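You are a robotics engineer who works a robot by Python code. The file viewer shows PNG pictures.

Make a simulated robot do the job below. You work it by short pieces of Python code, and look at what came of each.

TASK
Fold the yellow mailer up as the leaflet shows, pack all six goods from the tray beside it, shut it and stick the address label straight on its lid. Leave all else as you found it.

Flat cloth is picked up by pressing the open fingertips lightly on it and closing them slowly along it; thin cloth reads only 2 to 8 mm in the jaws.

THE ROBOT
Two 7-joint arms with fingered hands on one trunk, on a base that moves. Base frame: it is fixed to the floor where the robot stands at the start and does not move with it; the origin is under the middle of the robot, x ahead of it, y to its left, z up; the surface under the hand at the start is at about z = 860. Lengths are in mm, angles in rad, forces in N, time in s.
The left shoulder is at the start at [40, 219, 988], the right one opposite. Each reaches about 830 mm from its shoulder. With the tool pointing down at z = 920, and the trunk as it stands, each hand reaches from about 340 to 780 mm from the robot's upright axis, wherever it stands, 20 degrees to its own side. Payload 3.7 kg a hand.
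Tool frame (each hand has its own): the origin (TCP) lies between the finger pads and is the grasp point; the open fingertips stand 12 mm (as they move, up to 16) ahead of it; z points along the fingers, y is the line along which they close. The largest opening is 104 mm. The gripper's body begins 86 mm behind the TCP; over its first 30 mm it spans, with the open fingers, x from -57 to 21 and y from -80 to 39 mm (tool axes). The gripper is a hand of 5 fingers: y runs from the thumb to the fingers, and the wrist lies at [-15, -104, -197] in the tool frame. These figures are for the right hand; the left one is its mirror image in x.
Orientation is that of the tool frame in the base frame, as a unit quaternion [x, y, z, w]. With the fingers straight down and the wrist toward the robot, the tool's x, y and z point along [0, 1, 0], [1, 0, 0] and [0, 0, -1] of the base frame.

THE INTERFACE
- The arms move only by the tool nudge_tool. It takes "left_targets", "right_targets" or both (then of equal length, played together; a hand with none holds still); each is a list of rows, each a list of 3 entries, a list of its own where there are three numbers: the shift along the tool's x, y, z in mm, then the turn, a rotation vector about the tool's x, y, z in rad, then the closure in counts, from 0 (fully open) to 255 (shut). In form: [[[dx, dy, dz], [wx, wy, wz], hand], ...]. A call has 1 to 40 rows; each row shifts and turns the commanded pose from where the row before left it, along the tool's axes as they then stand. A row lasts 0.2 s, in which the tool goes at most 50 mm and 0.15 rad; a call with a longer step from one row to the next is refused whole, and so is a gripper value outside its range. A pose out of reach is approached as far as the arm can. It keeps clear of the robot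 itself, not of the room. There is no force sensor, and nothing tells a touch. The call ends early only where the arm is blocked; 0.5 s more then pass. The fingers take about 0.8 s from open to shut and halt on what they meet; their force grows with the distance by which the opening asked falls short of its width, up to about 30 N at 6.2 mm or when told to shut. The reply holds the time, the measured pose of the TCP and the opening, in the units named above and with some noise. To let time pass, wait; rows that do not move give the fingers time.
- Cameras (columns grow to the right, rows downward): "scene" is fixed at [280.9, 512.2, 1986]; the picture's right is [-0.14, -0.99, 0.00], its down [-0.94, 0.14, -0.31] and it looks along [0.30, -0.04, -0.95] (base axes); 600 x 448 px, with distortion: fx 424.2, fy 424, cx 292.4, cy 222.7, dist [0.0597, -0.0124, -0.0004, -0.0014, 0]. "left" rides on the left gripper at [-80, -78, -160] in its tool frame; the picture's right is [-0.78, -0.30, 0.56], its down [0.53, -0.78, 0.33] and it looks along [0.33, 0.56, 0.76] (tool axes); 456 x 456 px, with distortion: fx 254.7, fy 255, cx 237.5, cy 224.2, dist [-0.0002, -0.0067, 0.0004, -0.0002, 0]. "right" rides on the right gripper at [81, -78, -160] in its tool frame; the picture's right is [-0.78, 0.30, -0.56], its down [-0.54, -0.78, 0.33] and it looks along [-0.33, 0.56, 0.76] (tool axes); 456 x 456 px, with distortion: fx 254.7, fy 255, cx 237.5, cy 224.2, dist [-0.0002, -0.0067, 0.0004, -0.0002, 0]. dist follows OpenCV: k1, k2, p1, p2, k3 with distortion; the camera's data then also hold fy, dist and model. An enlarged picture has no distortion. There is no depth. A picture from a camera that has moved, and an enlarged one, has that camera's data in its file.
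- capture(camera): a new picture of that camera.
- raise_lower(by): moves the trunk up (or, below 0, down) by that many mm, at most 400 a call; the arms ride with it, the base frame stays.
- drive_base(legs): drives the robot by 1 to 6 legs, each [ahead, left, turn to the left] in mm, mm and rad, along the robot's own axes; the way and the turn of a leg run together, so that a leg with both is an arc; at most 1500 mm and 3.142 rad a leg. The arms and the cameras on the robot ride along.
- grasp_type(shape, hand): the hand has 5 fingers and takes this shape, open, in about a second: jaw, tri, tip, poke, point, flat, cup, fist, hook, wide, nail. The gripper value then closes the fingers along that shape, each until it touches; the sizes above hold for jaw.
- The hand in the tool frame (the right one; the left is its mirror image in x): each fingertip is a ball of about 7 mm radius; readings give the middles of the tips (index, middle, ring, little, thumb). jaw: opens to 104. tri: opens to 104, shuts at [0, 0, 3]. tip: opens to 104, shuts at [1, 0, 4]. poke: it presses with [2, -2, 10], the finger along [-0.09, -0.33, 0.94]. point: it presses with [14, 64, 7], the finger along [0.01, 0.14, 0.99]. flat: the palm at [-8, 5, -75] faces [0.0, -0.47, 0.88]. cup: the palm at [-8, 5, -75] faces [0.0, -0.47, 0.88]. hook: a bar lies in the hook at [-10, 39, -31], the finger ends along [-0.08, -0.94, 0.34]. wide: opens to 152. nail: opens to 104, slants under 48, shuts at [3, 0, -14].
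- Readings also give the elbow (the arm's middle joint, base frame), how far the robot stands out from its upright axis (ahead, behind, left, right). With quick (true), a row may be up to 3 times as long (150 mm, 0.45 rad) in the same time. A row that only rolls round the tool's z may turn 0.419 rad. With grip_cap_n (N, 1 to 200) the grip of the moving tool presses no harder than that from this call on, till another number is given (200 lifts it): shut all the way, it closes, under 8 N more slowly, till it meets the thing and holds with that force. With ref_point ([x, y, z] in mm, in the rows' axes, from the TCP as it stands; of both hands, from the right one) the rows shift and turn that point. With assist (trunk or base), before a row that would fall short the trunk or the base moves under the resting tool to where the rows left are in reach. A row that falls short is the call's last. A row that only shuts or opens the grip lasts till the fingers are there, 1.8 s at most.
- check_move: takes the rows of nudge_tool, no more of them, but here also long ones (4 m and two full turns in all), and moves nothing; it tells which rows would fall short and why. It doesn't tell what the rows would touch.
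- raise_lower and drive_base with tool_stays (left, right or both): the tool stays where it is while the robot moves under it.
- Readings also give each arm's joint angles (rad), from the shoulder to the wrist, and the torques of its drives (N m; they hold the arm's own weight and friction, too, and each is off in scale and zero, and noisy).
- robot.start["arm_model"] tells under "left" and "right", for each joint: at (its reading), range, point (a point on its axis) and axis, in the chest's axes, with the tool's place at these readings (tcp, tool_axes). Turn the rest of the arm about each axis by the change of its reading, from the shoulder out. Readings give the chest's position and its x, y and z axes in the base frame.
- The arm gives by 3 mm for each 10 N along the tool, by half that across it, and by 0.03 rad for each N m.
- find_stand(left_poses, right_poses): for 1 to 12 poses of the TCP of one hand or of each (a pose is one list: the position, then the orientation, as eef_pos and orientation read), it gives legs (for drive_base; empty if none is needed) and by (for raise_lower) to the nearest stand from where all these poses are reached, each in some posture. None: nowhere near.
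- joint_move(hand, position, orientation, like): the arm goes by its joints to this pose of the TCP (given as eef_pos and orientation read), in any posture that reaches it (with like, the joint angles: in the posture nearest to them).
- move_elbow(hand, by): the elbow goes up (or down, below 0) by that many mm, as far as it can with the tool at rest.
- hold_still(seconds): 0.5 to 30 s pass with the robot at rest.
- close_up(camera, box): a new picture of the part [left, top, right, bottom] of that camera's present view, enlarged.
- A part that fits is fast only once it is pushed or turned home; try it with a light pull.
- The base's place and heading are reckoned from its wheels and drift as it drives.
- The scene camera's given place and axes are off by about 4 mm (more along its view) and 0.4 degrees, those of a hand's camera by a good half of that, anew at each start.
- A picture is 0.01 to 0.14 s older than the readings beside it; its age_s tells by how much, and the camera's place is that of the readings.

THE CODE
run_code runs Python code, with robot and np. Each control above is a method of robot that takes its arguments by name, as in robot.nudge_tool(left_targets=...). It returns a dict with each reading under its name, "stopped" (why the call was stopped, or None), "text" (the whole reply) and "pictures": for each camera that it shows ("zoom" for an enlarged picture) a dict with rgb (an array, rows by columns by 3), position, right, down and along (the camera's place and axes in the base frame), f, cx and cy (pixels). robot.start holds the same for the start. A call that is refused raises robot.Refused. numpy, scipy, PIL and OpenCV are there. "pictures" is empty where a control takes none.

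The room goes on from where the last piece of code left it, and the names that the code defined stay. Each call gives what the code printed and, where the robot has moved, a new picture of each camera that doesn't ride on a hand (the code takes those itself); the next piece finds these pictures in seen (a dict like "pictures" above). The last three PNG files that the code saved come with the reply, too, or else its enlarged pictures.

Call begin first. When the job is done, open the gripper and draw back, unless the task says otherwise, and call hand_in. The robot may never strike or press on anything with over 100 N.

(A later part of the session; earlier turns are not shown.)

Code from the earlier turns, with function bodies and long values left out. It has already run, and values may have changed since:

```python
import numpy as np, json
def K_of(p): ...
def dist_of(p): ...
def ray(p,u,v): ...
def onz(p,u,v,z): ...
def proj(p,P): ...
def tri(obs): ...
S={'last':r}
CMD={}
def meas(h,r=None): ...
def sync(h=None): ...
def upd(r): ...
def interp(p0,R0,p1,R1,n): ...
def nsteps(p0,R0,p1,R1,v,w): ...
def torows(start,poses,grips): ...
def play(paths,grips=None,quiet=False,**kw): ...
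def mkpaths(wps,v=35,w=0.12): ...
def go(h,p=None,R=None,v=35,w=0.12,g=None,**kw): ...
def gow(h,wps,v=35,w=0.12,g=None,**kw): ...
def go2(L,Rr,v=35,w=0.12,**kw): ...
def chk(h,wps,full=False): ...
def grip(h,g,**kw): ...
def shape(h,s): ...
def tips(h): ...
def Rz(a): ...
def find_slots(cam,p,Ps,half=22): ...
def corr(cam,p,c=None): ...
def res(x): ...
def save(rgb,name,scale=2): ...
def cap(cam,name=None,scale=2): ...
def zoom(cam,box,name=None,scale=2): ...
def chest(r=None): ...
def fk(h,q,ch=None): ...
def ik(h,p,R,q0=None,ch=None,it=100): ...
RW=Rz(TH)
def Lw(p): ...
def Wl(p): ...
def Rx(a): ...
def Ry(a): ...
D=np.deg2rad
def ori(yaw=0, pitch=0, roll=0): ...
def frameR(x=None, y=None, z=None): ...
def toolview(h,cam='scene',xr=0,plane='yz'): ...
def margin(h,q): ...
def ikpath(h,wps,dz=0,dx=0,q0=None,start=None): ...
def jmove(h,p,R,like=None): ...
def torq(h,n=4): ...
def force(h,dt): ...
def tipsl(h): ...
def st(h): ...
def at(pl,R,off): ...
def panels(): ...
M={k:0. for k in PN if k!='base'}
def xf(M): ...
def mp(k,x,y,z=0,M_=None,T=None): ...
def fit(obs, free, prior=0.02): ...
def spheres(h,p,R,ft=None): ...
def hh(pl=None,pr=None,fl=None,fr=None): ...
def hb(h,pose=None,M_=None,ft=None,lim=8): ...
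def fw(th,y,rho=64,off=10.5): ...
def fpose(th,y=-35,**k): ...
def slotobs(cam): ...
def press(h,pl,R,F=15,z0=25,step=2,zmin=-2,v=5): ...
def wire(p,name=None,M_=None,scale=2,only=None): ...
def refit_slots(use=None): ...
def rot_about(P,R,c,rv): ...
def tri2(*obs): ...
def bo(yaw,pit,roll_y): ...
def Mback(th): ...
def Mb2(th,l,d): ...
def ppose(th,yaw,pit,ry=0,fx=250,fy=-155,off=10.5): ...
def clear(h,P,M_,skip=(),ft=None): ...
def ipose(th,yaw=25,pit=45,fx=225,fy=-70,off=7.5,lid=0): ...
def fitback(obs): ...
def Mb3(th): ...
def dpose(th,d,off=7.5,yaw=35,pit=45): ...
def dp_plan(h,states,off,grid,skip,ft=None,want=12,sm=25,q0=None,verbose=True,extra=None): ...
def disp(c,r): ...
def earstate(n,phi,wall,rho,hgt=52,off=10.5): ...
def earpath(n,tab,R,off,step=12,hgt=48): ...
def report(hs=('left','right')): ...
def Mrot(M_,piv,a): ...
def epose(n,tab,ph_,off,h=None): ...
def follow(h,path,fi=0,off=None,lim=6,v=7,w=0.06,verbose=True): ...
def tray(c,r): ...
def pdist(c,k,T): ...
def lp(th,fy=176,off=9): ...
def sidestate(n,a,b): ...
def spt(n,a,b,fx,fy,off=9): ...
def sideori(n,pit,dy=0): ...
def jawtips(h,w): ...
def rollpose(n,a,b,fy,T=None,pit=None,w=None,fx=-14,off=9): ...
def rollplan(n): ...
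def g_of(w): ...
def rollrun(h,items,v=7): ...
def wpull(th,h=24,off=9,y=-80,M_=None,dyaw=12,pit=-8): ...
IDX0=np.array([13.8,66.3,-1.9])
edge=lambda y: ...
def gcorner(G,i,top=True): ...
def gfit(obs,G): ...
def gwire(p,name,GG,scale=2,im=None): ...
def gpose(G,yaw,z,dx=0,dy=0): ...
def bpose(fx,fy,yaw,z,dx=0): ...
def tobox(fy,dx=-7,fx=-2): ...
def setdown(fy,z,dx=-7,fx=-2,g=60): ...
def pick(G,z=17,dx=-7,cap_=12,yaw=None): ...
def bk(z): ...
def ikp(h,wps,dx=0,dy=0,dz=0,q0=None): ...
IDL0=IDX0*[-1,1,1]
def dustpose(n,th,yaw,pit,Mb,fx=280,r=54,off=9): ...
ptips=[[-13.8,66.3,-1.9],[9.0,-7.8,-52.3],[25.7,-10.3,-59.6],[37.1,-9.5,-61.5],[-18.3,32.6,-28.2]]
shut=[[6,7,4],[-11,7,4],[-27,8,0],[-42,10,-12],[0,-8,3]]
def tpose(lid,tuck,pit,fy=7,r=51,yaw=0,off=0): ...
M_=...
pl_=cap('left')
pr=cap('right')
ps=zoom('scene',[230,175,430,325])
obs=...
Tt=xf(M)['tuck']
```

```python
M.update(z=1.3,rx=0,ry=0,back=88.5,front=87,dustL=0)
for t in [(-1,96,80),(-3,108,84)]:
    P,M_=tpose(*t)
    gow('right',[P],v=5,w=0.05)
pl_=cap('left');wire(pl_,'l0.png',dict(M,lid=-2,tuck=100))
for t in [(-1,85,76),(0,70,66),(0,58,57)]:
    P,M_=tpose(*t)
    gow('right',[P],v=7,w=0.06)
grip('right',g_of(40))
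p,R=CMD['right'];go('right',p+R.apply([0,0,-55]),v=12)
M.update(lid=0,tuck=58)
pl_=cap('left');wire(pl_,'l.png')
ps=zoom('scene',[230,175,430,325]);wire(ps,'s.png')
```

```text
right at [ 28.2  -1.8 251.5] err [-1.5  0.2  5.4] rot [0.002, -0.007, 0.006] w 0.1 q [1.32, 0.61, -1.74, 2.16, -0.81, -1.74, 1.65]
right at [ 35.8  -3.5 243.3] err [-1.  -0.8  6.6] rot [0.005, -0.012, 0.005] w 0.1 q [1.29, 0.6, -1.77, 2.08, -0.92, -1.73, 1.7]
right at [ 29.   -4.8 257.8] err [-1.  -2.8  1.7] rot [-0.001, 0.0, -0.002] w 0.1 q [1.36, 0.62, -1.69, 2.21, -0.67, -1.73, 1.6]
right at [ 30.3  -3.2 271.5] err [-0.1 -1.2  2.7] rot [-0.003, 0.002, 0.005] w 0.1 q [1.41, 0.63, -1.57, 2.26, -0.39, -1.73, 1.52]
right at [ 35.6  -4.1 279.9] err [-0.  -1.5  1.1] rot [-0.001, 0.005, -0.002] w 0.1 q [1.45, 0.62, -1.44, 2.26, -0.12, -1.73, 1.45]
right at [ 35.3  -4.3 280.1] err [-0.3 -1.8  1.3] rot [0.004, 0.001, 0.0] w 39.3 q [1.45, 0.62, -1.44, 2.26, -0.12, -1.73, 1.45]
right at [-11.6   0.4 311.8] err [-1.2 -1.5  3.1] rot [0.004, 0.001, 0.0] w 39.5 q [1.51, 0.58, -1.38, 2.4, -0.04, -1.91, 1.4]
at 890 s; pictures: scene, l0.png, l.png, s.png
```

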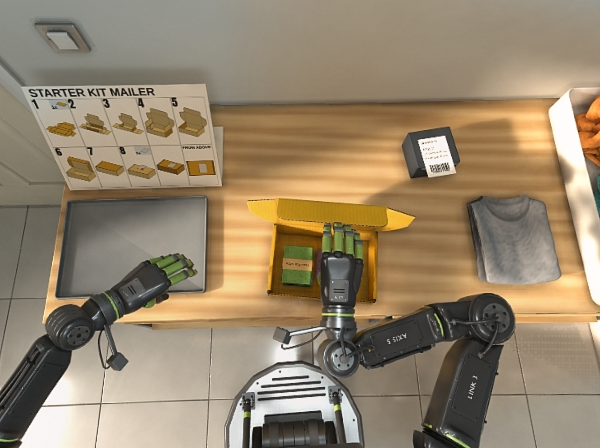

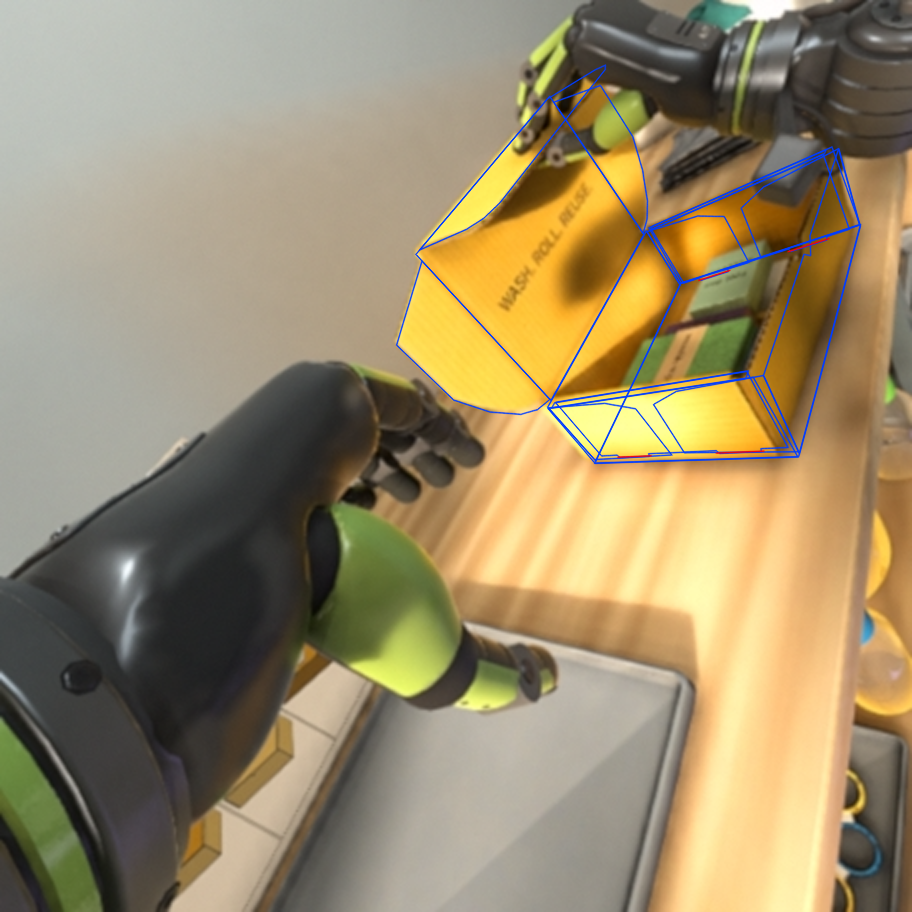

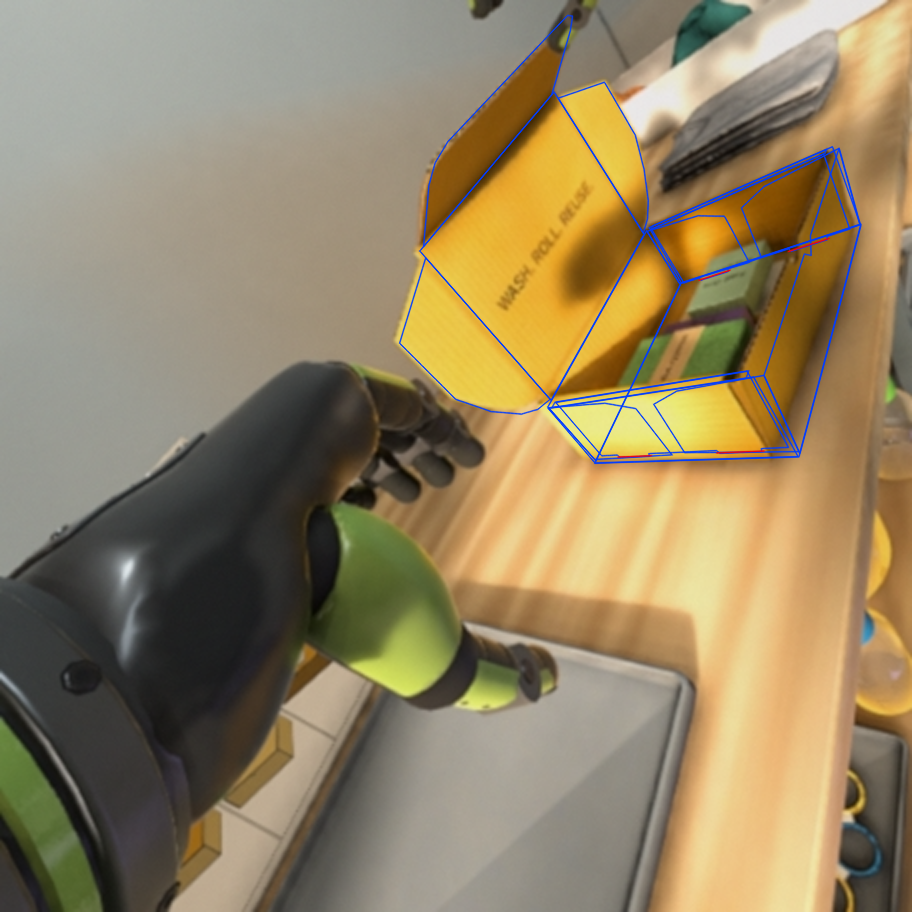

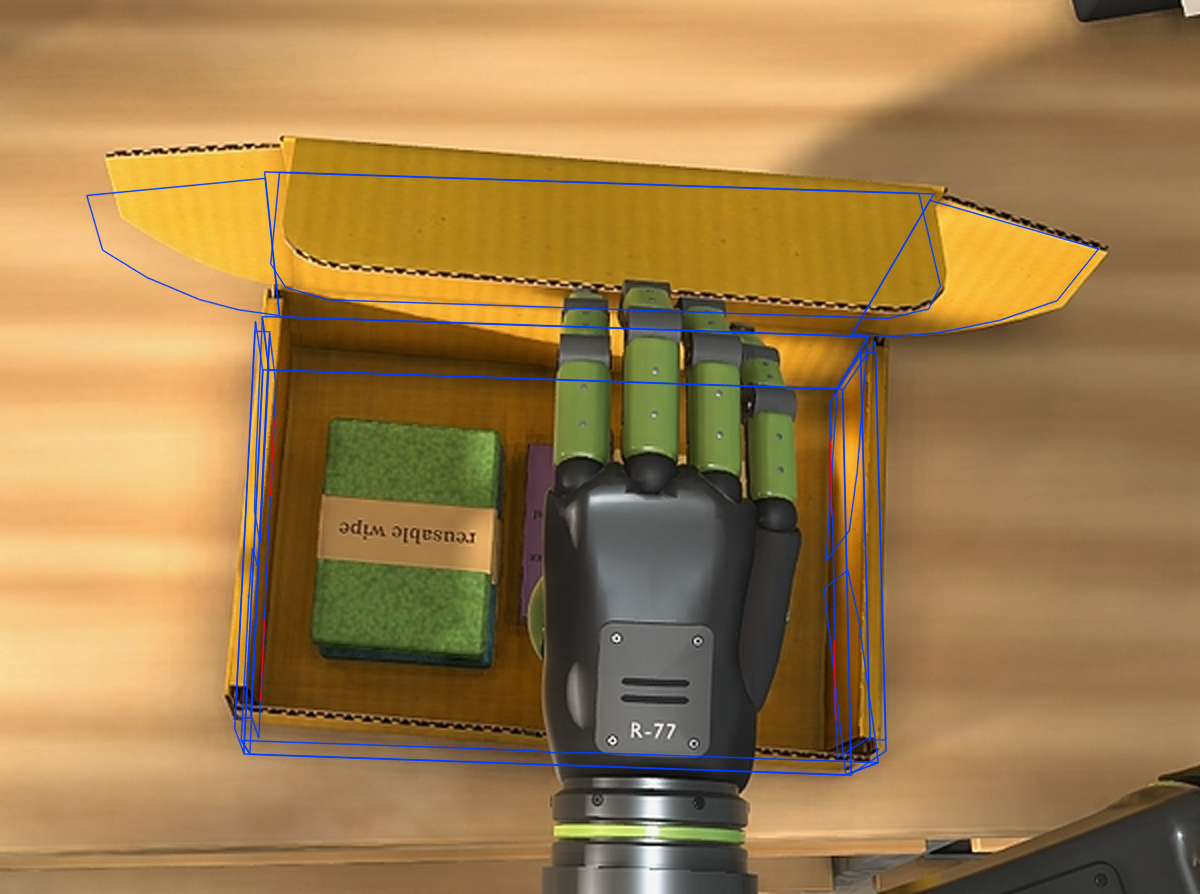

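```python
obs=[(pl_,590,458,'base',89.5,135,-1.3),(pl_,778,451,'base',-89.5,135,-1.3),(pl_,415,253,'lid',335.5,123.5),(pl_,395,342,'dustL',305,192.5),(pl_,856,222,'base',-89.5,-135,-1.3),(pl_,605,81,'dustR',305,-192.5),(pl_,430,166,'tuck',409,97),
 (ps,231,703,'front',-164.5,131),(ps,870,758,'front',-164.5,-131),(ps,282,137,'lid',335.5,123.5),(ps,946,188,'lid',335.5,-123.5),(ps,107,156,'dustL',305,192.5),(ps,1107,250,'dustR',305,-192.5),(ps,335,264,'tuck',409,97),(ps,893,308,'tuck',409,-97),(ps,272,292,'back',166,131),(ps,293,348,'base',86.5,126,1.5)]
fit(obs,['x','y','yaw','lid','tuck','dustL','dustR','back','front'],prior=0.1)
wire(ps,'s.png');wire(pl_,'l.png')
def tpose(lid,tuck,pit,fy=7,r=51,sw=0,off=0):
    M_=dict(M,lid=lid,tuck=tuck);R=bo(0,pit,0)*Ry(D(sw))
    return at(mp('tuck',335.5+r,fy,off,M_=M_),R,np.array([0,0,3.5])),M_
Ph,Mh=tpose(M['lid'],M['tuck']+5,58,fy=85,r=42,sw=28)
print(Wl(Ph[0]),Wl(Ph[0]+Ph[1].apply([-15,-104,-197])))
DS=[(0,85,45),(20,85,45),(45,82,45),(70,78,45),(95,75,45),(120,72,45),(138,70,45)]
DP=[dustpose('L',*d,Mh) for d in DS]
for P,M_ in DP: print(Wl(P[0]),hb('left',P,M_,ptips),hb('right',Ph,M_,shut),hh(P,Ph,ptips,shut))
for dx,dy,dz in [(0,0,0),(0,50,0),(30,50,0)]:
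    print(dx,dy,dz,ikp('right',[Ph],dx,dy,dz))
    l_=ikp('left',[d[0] for d in DP],dx,dy,dz);print(l_[0],l_[3],l_[-1])
```

```text
{'x': -7.0, 'y': -6.9, 'yaw': -8.0, 'lid': -3.2, 'tuck': 61.0, 'dustL': 1.9, 'dustR': 7.7, 'back': 89.8, 'front': 87.8} res [ 5.3  7.6  1.8  1.5  5.5  1.3 10.6  2.7  1.2  1.8  2.8  1.4  1.5  1.1
  1.6  1.4  0.9]
[ 62.2  67.6 269.5] [-147.2   -9.8  269.7]
[136.6 199.3 144.3] {'dustL': (-1, 16)} {'tuck': (-2, 21)} (110, 17, 33)
[117.8 201.8 145.5] {'dustL': (0, 17)} {'tuck': (-2, 21)} (103, 17, 33)
[ 92.5 196.4 146.8] {'dustL': (0, 17)} {'tuck': (-2, 21)} (92, 17, 33)
[ 71.2 182.  147.7] {'dustL': (0, 17)} {'tuck': (-2, 21)} (78, 17, 33)
[ 58.8 161.  148.1] {'dustL': (0, 17)} {'tuck': (-2, 21)} (63, 17, 32)
[ 56.4 137.6 147.9] {'dustL': (0, 17)} {'tuck': (-2, 21)} (49, 16, 32)
[ 61.  121.9 147.4] {'dustL': (0, 17)} {'tuck': (-2, 21)} (41, 16, 32)
0 0 0 [([1.31, 0.64, -1.4, 2.12, -0.27, -1.2, 1.75], np.float64(0.0))]
([1.37, 0.31, -1.22, 0.37, 2.67, -1.57, -1.66], np.float64(0.084)) ([1.23, 0.62, -1.2, 1.06, 2.67, -1.13, -1.5], np.float64(0.0)) ([1.2, 0.65, -1.25, 1.35, 2.6, -0.74, -1.38], np.float64(0.0))
0 50 0 [([1.29, 0.81, -1.37, 2.18, -0.26, -1.08, 1.77], np.float64(0.0))]
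([1.36, 0.23, -1.21, 0.36, 2.65, -1.49, -1.64], np.float64(0.067)) ([1.39, 0.08, -1.24, 0.06, 2.68, -1.61, -1.7], np.float64(0.186)) ([1.39, -0.03, -1.32, 0.06, 2.78, -1.43, -1.67], np.float64(0.293))
30 50 0 [([1.28, 0.84, -1.38, 2.29, -0.26, -1.17, 1.76], np.float64(0.0))]
([1.34, 0.28, -1.22, 0.46, 2.66, -1.47, -1.63], np.float64(0.001)) ([1.2, 0.64, -1.23, 1.29, 2.63, -0.93, -1.43], np.float64(0.0)) ([1.21, 0.63, -1.31, 1.51, 2.54, -0.55, -1.3], np.float64(0.0))
at 890 s; pictures: s.png, l.png
```

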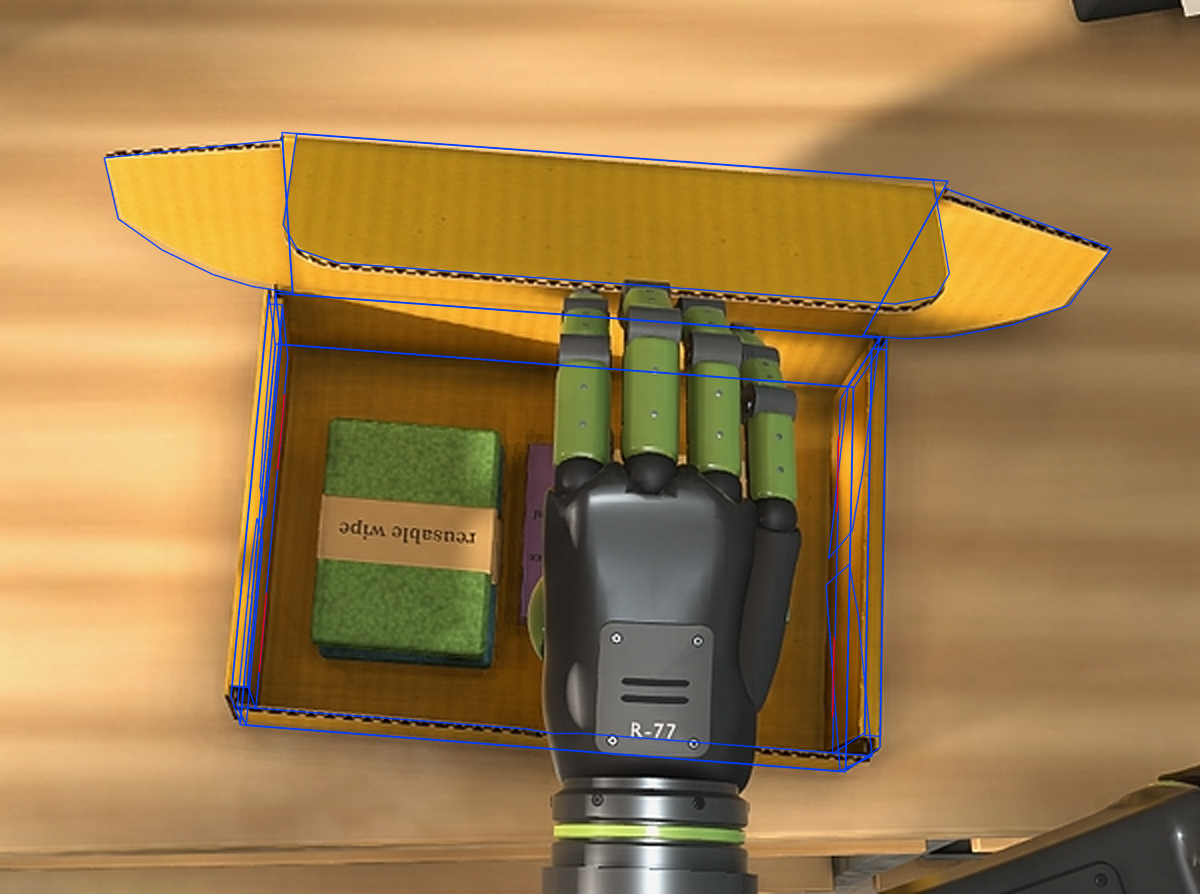

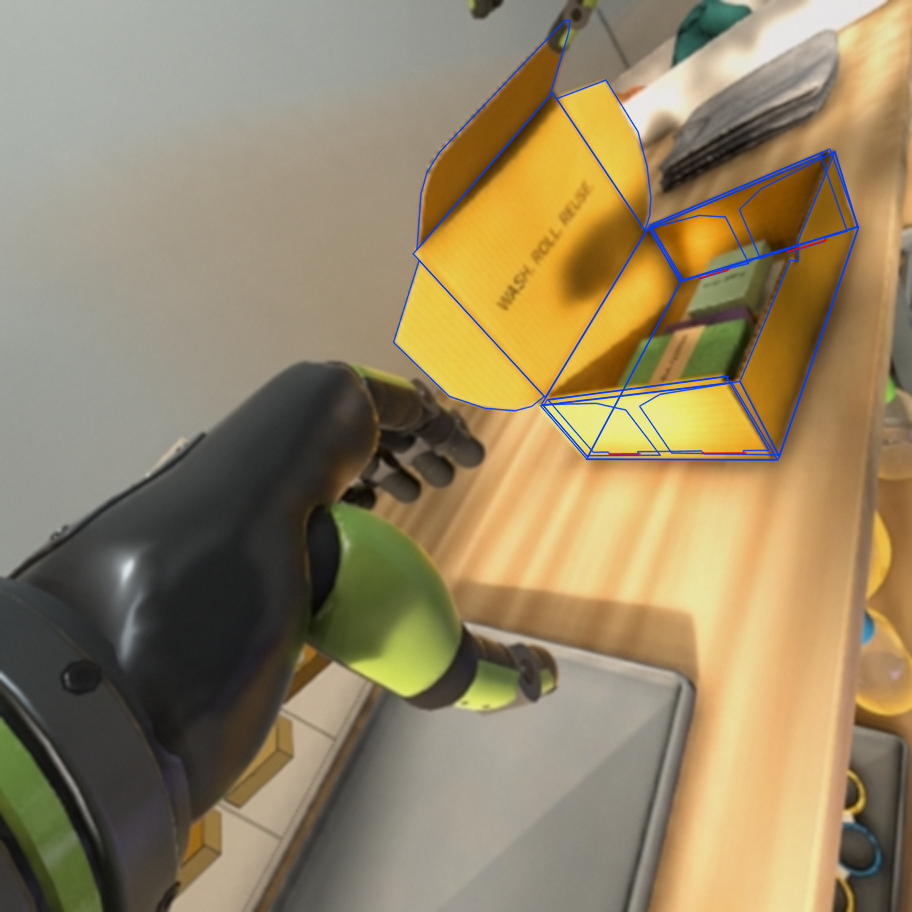

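```python
pz=zoom('left',[260,160,420,250],'z0.png');wire(pz,'z.png')
pr=cap('right');wire(pr,'r.png')
st('left');print(S['last']['text'][-330:])
```

```text
left tcp [-58.4 327.9 189.2] cmd [-60. 330. 190.] rot [0.003, -0.001, -0.002] w 75.2 tips [[-39, 290, 205], [-26, 300, 204], [-13, 311, 208], [-5, 323, 220], [-81, 361, 167]]
1148.5]
right joints allow a turn about the tool's z of: [1.047, -5.236]
trunk travel left (down, up): [-395.0, 76.0]
robot x, y, heading: [12.1, 535.7, -0.072]
stands out: [517.0, 345.0, 599.0, 441.0]
chest position: [14.9, 539.2, 1161.1]
chest axes: [[0.9969, -0.0788, -0.0014], [0.0788, 0.9969, -0.0012], [0.0015, 0.0011, 1.0]]
at 890 s; pictures: z0.png, z.png, r.png
```

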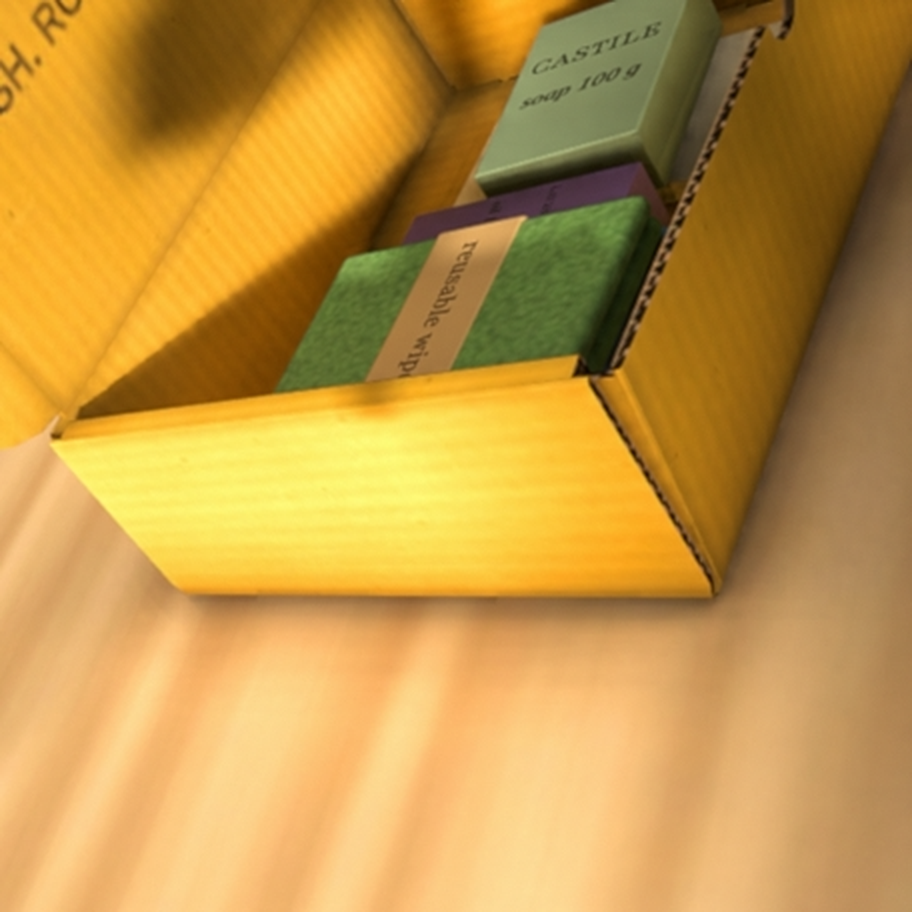

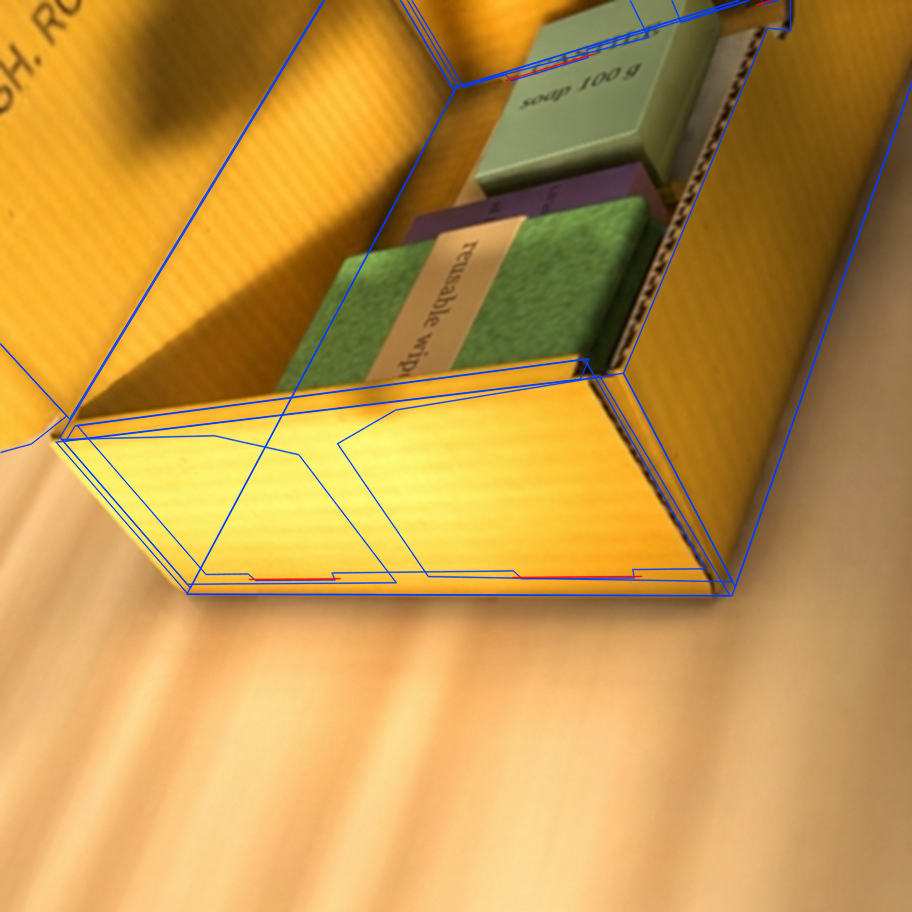

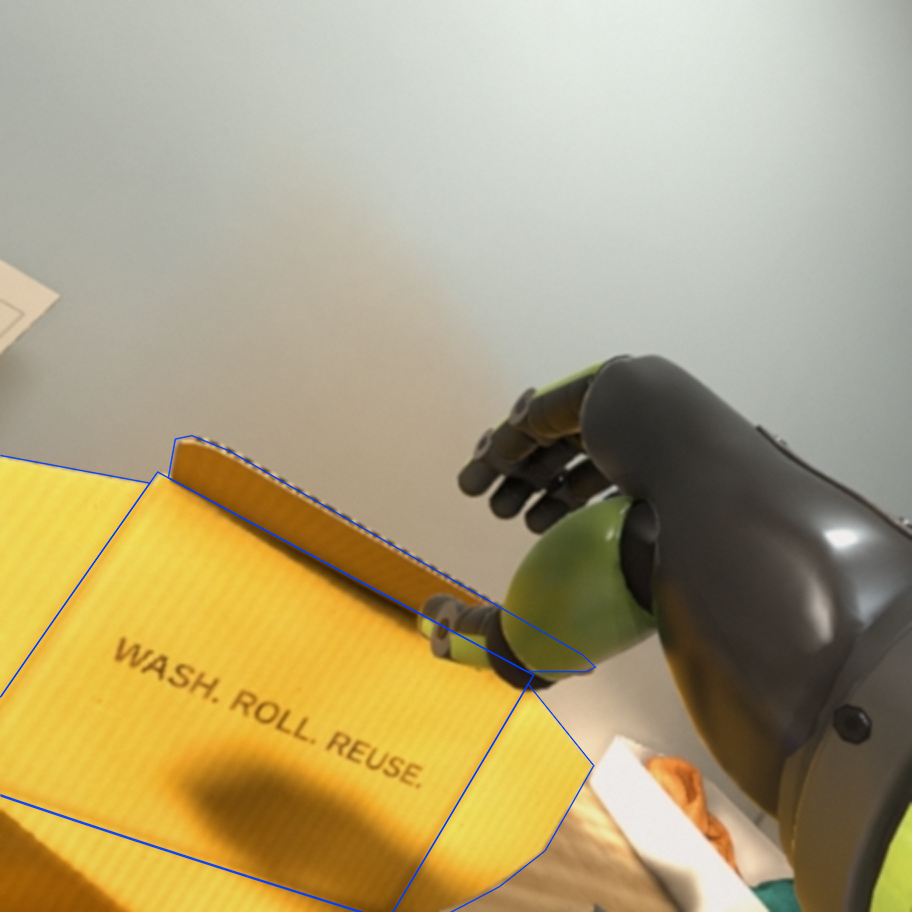

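```python
M['x']+=1.2;M['tuck']=59.5
p,R=CMD['right'];go('right',p+RW.apply([-35,-20,5]),R*Ry(D(20)),v=15)
r=upd(robot.drive_base(legs=[[45,30,0]]));print(r['stopped'],r['robot x, y, heading']);sync()
Ph,Mh=tpose(M['lid'],M['tuck'],57,fy=85,r=42,sw=28)
pre=(Ph[0]+bo(0,57,0).apply([0,0,-55]),Ph[1])
print([hb('right',P) for P in interp(*CMD['right'],*pre,4)])
gow('right',[pre],v=20,g=g_of(36))
shape('left','point')
DS=[(0,80,45),(20,80,45),(45,80,45),(70,78,45),(95,75,45),(120,72,45),(138,70,45)]
DP=[dustpose('L',*d,Mh,off=11) for d in DS]
P0=dustpose('L',-12,80,45,Mh,r=95,off=11)[0];P1=dustpose('L',-12,80,45,Mh,r=56,off=11)[0]
print(ikp('left',[P0,P1]+[d[0] for d in DP]))
chk('left',[P0,P1]+[d[0] for d in DP])
print(Wl(P0[0]),[hb('left',P) for P in interp(*CMD['left'],*P0,5)],Wl(P0[0]+P0[1].apply([15,-104,-197])))
pr=cap('right');wire(pr,'r.png')
```

```text
!!STOPPED None
right hand out of reach, approached as far as the arm can: row 2 (row 2: joint 4 at its end (1 is at the shoulder); short by 7.0 mm and 0.052 rad)
right joints allow a turn about the tool's z of: [0.349, 0.0]
right at [-26.9 -10.1 313.5] err [18.4  8.  -0.2] rot [-0.093, 0.009, -0.142] w 39.5 q [1.45, 0.75, -1.3, 2.51, -0.0, -1.7, 1.48]
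None [61.4, 565.8, -0.08]
[{}, {}, {}, {}]
right at [ 18.5  74.9 303.1] err [-1.7  1.2 -0.5] rot [0.001, 0.003, 0.005] w 36.1 q [1.35, 0.74, -1.31, 2.47, -0.11, -1.45, 1.65]
left point [[-13.8, 64.3, 0.3], [10.4, -6.8, -54.4], [24.8, -9.8, -60.7], [37.3, -11.0, -62.9], [-19.6, 32.3, -26.0]] None
[([1.33, 0.39, -1.22, 0.5, 2.68, -1.46, -1.63], np.float64(0.001)), ([1.29, 0.45, -1.23, 0.75, 2.68, -1.28, -1.57], np.float64(0.001)), ([1.27, 0.5, -1.22, 0.85, 2.68, -1.24, -1.55], np.float64(0.0)), ([1.25, 0.58, -1.22, 1.0, 2.68, -1.17, -1.52], np.float64(0.0)), ([1.22, 0.66, -1.22, 1.17, 2.68, -1.08, -1.49], np.float64(0.0)), ([1.19, 0.72, -1.23, 1.35, 2.66, -0.94, -1.45], np.float64(0.0)), ([1.18, 0.75, -1.25, 1.49, 2.63, -0.78, -1.4], np.float64(0.0)), ([1.19, 0.74, -1.28, 1.57, 2.6, -0.63, -1.34], np.float64(0.0)), ([1.2, 0.71, -1.31, 1.58, 2.57, -0.55, -1.31], np.float64(0.0))]
left every row is in reach
[160.2 233.8 143.1] [{}, {}, {}, {}, {}] [167.6 447.1 208.8]
at 895 s; pictures: scene, r.png
```

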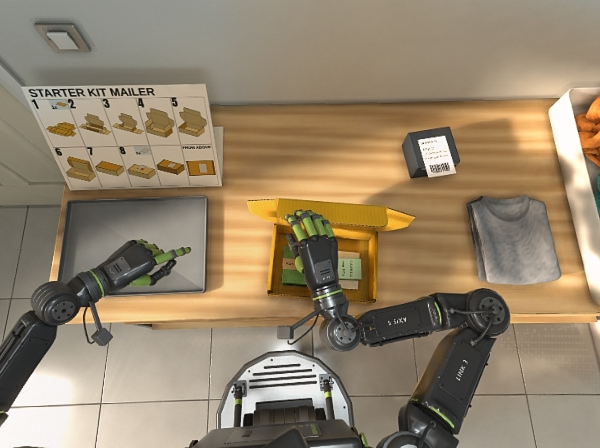

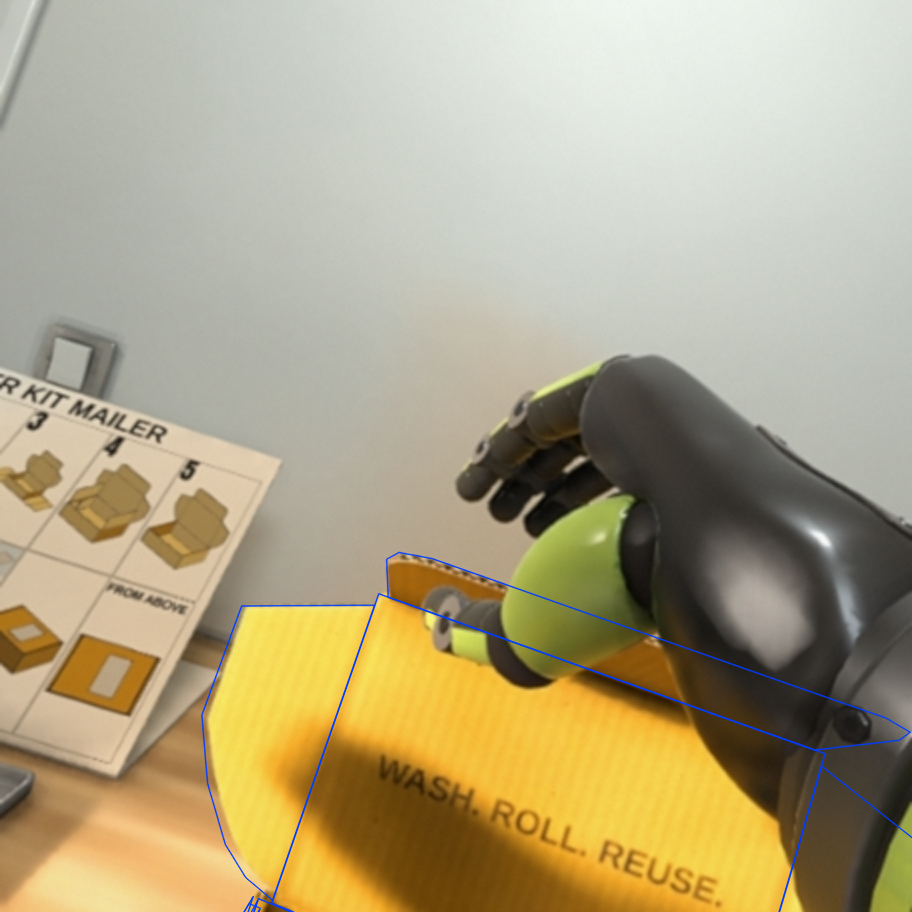

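```python
gow('left',[(Lw([40,330,170]),ori(-75,40)),P0],v=25)
gow('right',[Ph],v=8)
grip('right',255,grip_cap_n=22);upd(robot.hold_still(seconds=0.5))
Ph2,Mh=tpose(M['lid'],M['tuck']+14,64,fy=85,r=42,sw=28)
gow('right',[Ph2],v=4)
Mh['tuck']-=5
gow('left',[P1],v=10)
pl_=cap('left');wire(pl_,'l.png',Mh)
ps=zoom('scene',[215,165,430,325]);wire(ps,'s.png',Mh)
```

```text
left at [159.9 234.5 143.8] err [-0.2  0.7  0.7] rot [0.002, -0.002, -0.003] w 0.0 q [1.27, 0.39, -0.98, 0.56, 2.46, -1.46, -1.56]
right at [ 65.   66.2 274.4] err [-0.8 -1.1  0.8] rot [0.004, 0.005, 0.003] w 36.1 q [1.28, 0.77, -1.34, 2.32, -0.22, -1.26, 1.71]
right at [ 64.3  66.9 275.3] err [-1.5 -0.3  1.7] rot [-0.003, 0.001, 0.005] w 0.0 q [1.28, 0.77, -1.34, 2.33, -0.22, -1.26, 1.7]
right at [ 58.6  66.5 266.9] err [-2.4 -1.5  2.8] rot [-0.005, -0.009, 0.002] w 0.0 q [1.2, 0.78, -1.39, 2.32, -0.47, -1.23, 1.74]
left at [145.4 195.8 144.8] err [-1.4 -1.3  1.2] rot [0.001, -0.002, -0.001] w 0.0 q [1.21, 0.42, -0.96, 0.78, 2.43, -1.32, -1.48]
at 906 s; pictures: scene, l.png, s.png
```

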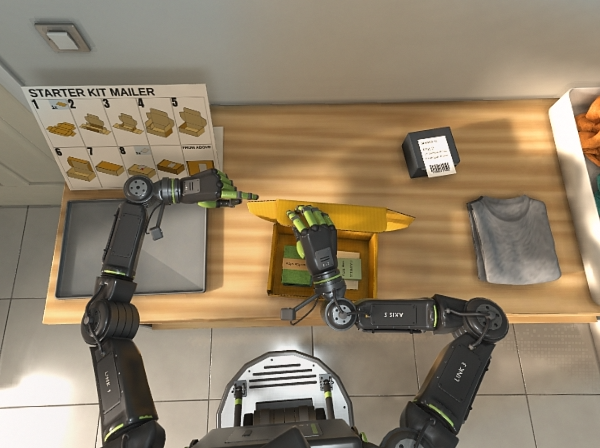

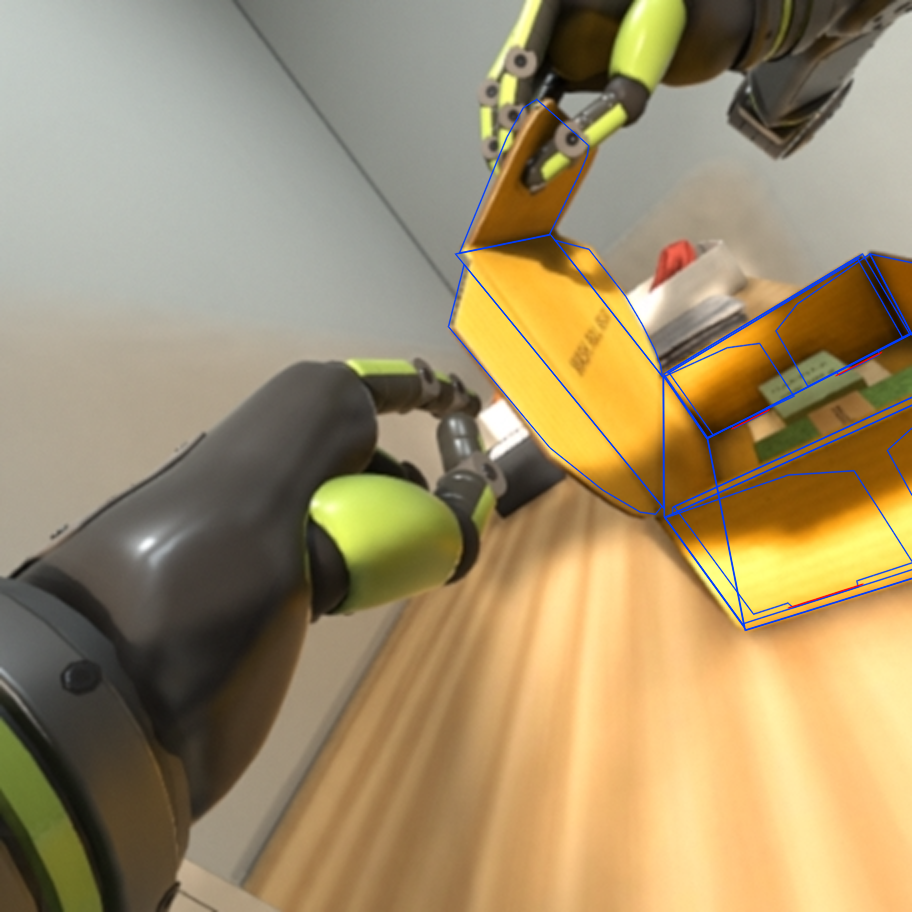

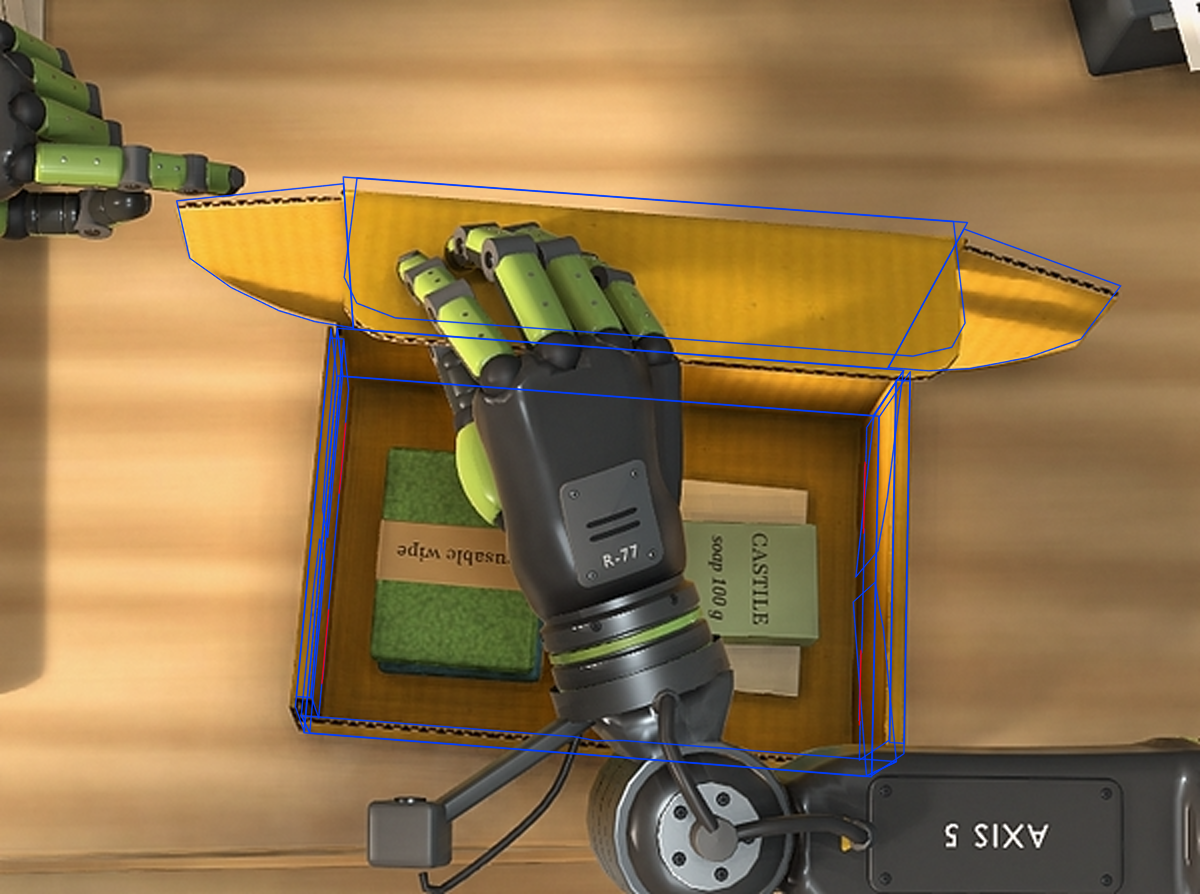

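```python
Mh.update(lid=-1.8,tuck=72)
def dsweep(n,L,Mb,v=6,off=10,r=54):
    h='left' if n=='L' else 'right';o=IDL0 if n=='L' else IDX0
    for th,ya,pi in L:
        P,M_=dustpose(n,th,ya,pi,Mb,off=off,r=r)
        if not gow(h,[P],v=v,w=0.06,quiet=True): return None
        want=Wl(P[0]+P[1].apply(o));got=tipsl(h)[0];print(th,want,'lag',got-want)
        if np.linalg.norm(got-want)>9: print('LAG');return None
    return M_
M_=dsweep('L',[(0,80,45),(20,80,45),(40,80,45),(60,79,45),(78,77,45),(95,75,45)],Mh)
pl_=cap('left');wire(pl_,'l.png',M_)
ps=zoom('scene',[215,165,430,325]);wire(ps,'s.png',M_)
pr=cap('right');wire(pr,'r.png',M_)
```

```text
0 [119.9 154.8 192.9] lag [-1.9 -0.3 -2.2]
20 [101.  157.6 193.5] lag [-0.9  2.4 -5.4]
40 [ 82.3 153.8 194.2] lag [-0.4  1.5 -5.1]
60 [ 66.1 143.8 194.7] lag [-1.6  1.8 -2.5]
78 [ 55.2 130.5 195. ] lag [-2.4  2.6 -2.3]
95 [ 49.1 115.5 195.1] lag [-1.1  0.1 -1.9]
at 913 s; pictures: scene, l.png, s.png, r.png
```

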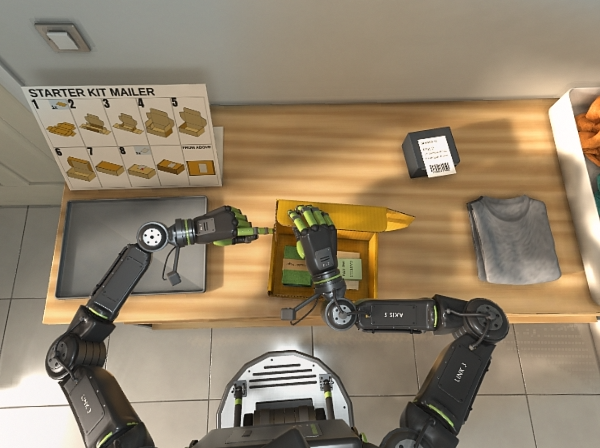

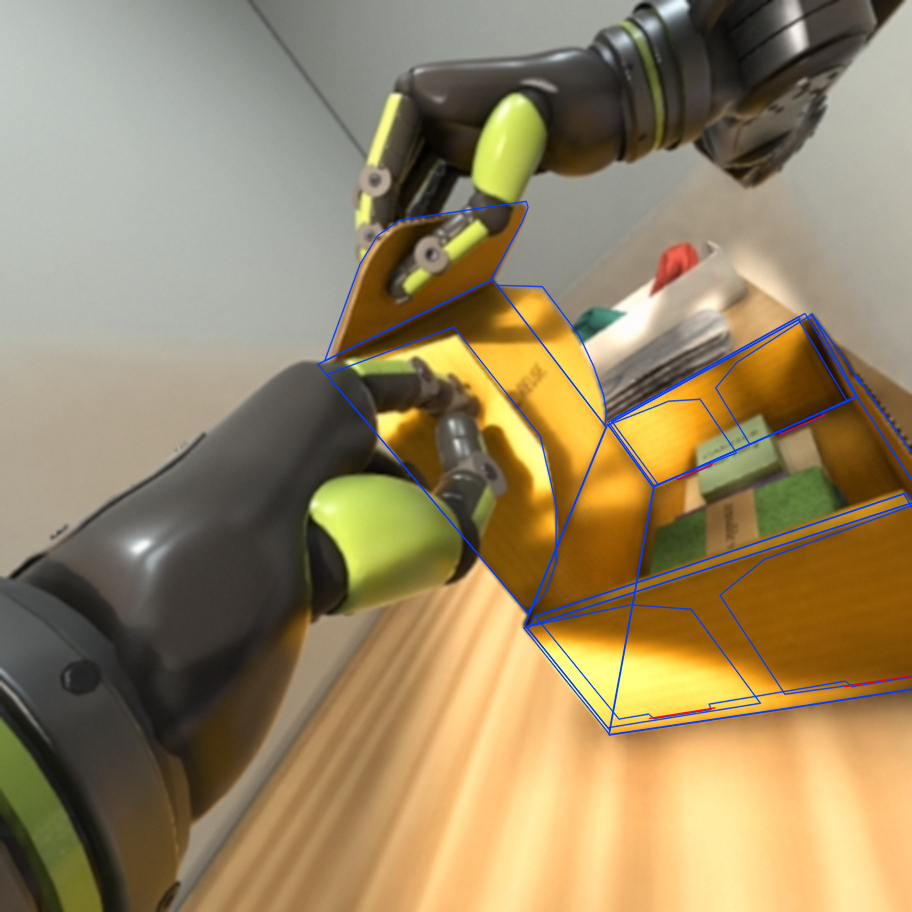

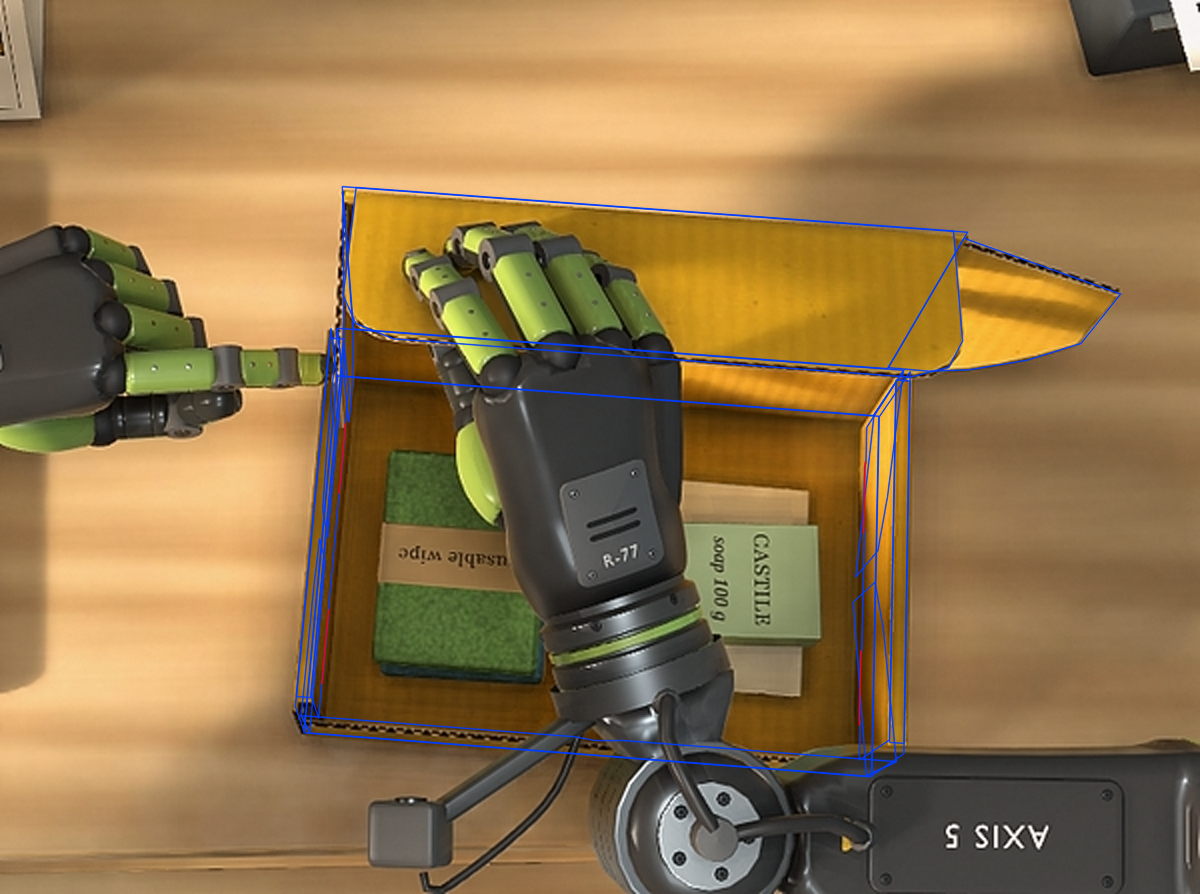

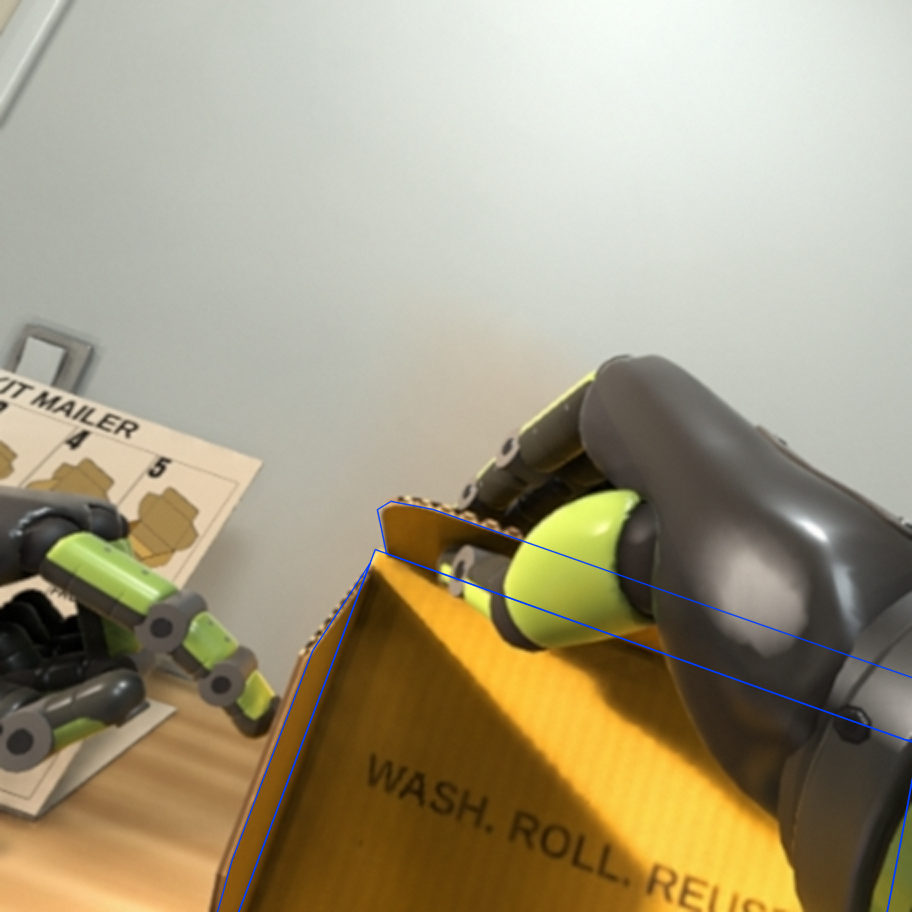

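```python
M_=dsweep('L',[(110,73,47),(125,71,50),(139,70,52)],Mh,off=8)
print(hh())
pr=cap('right');wire(pr,'r0.png',M_)
dsweep('L',[(120,72,50),(100,75,47),(75,77,45)],Mh,off=10,v=8)
Mh['dustL']=95
pr=cap('right');wire(pr,'r.png',Mh)
ps=zoom('scene',[215,165,430,325]);wire(ps,'s.png',Mh)
```

```text
110 [ 48.1  99.2 195.1] lag [-1.2  2.  -2.7]
125 [ 50.8  85.3 194.9] lag [-1.3  1.7 -3.7]
139 [ 56.5  73.3 194.7] lag [-1.7  0.9 -3.9]
(39, 16, 32)
120 [ 48.7  91.7 195. ] lag [-1.9 -1.2 -1.6]
100 [ 48.2 110.8 195.1] lag [ 0.5 -0.5 -1.9]
75 [ 56.7 133.  194.9] lag [-0.7 -0.6 -0.5]
at 920 s; pictures: scene, r0.png, r.png, s.png
```

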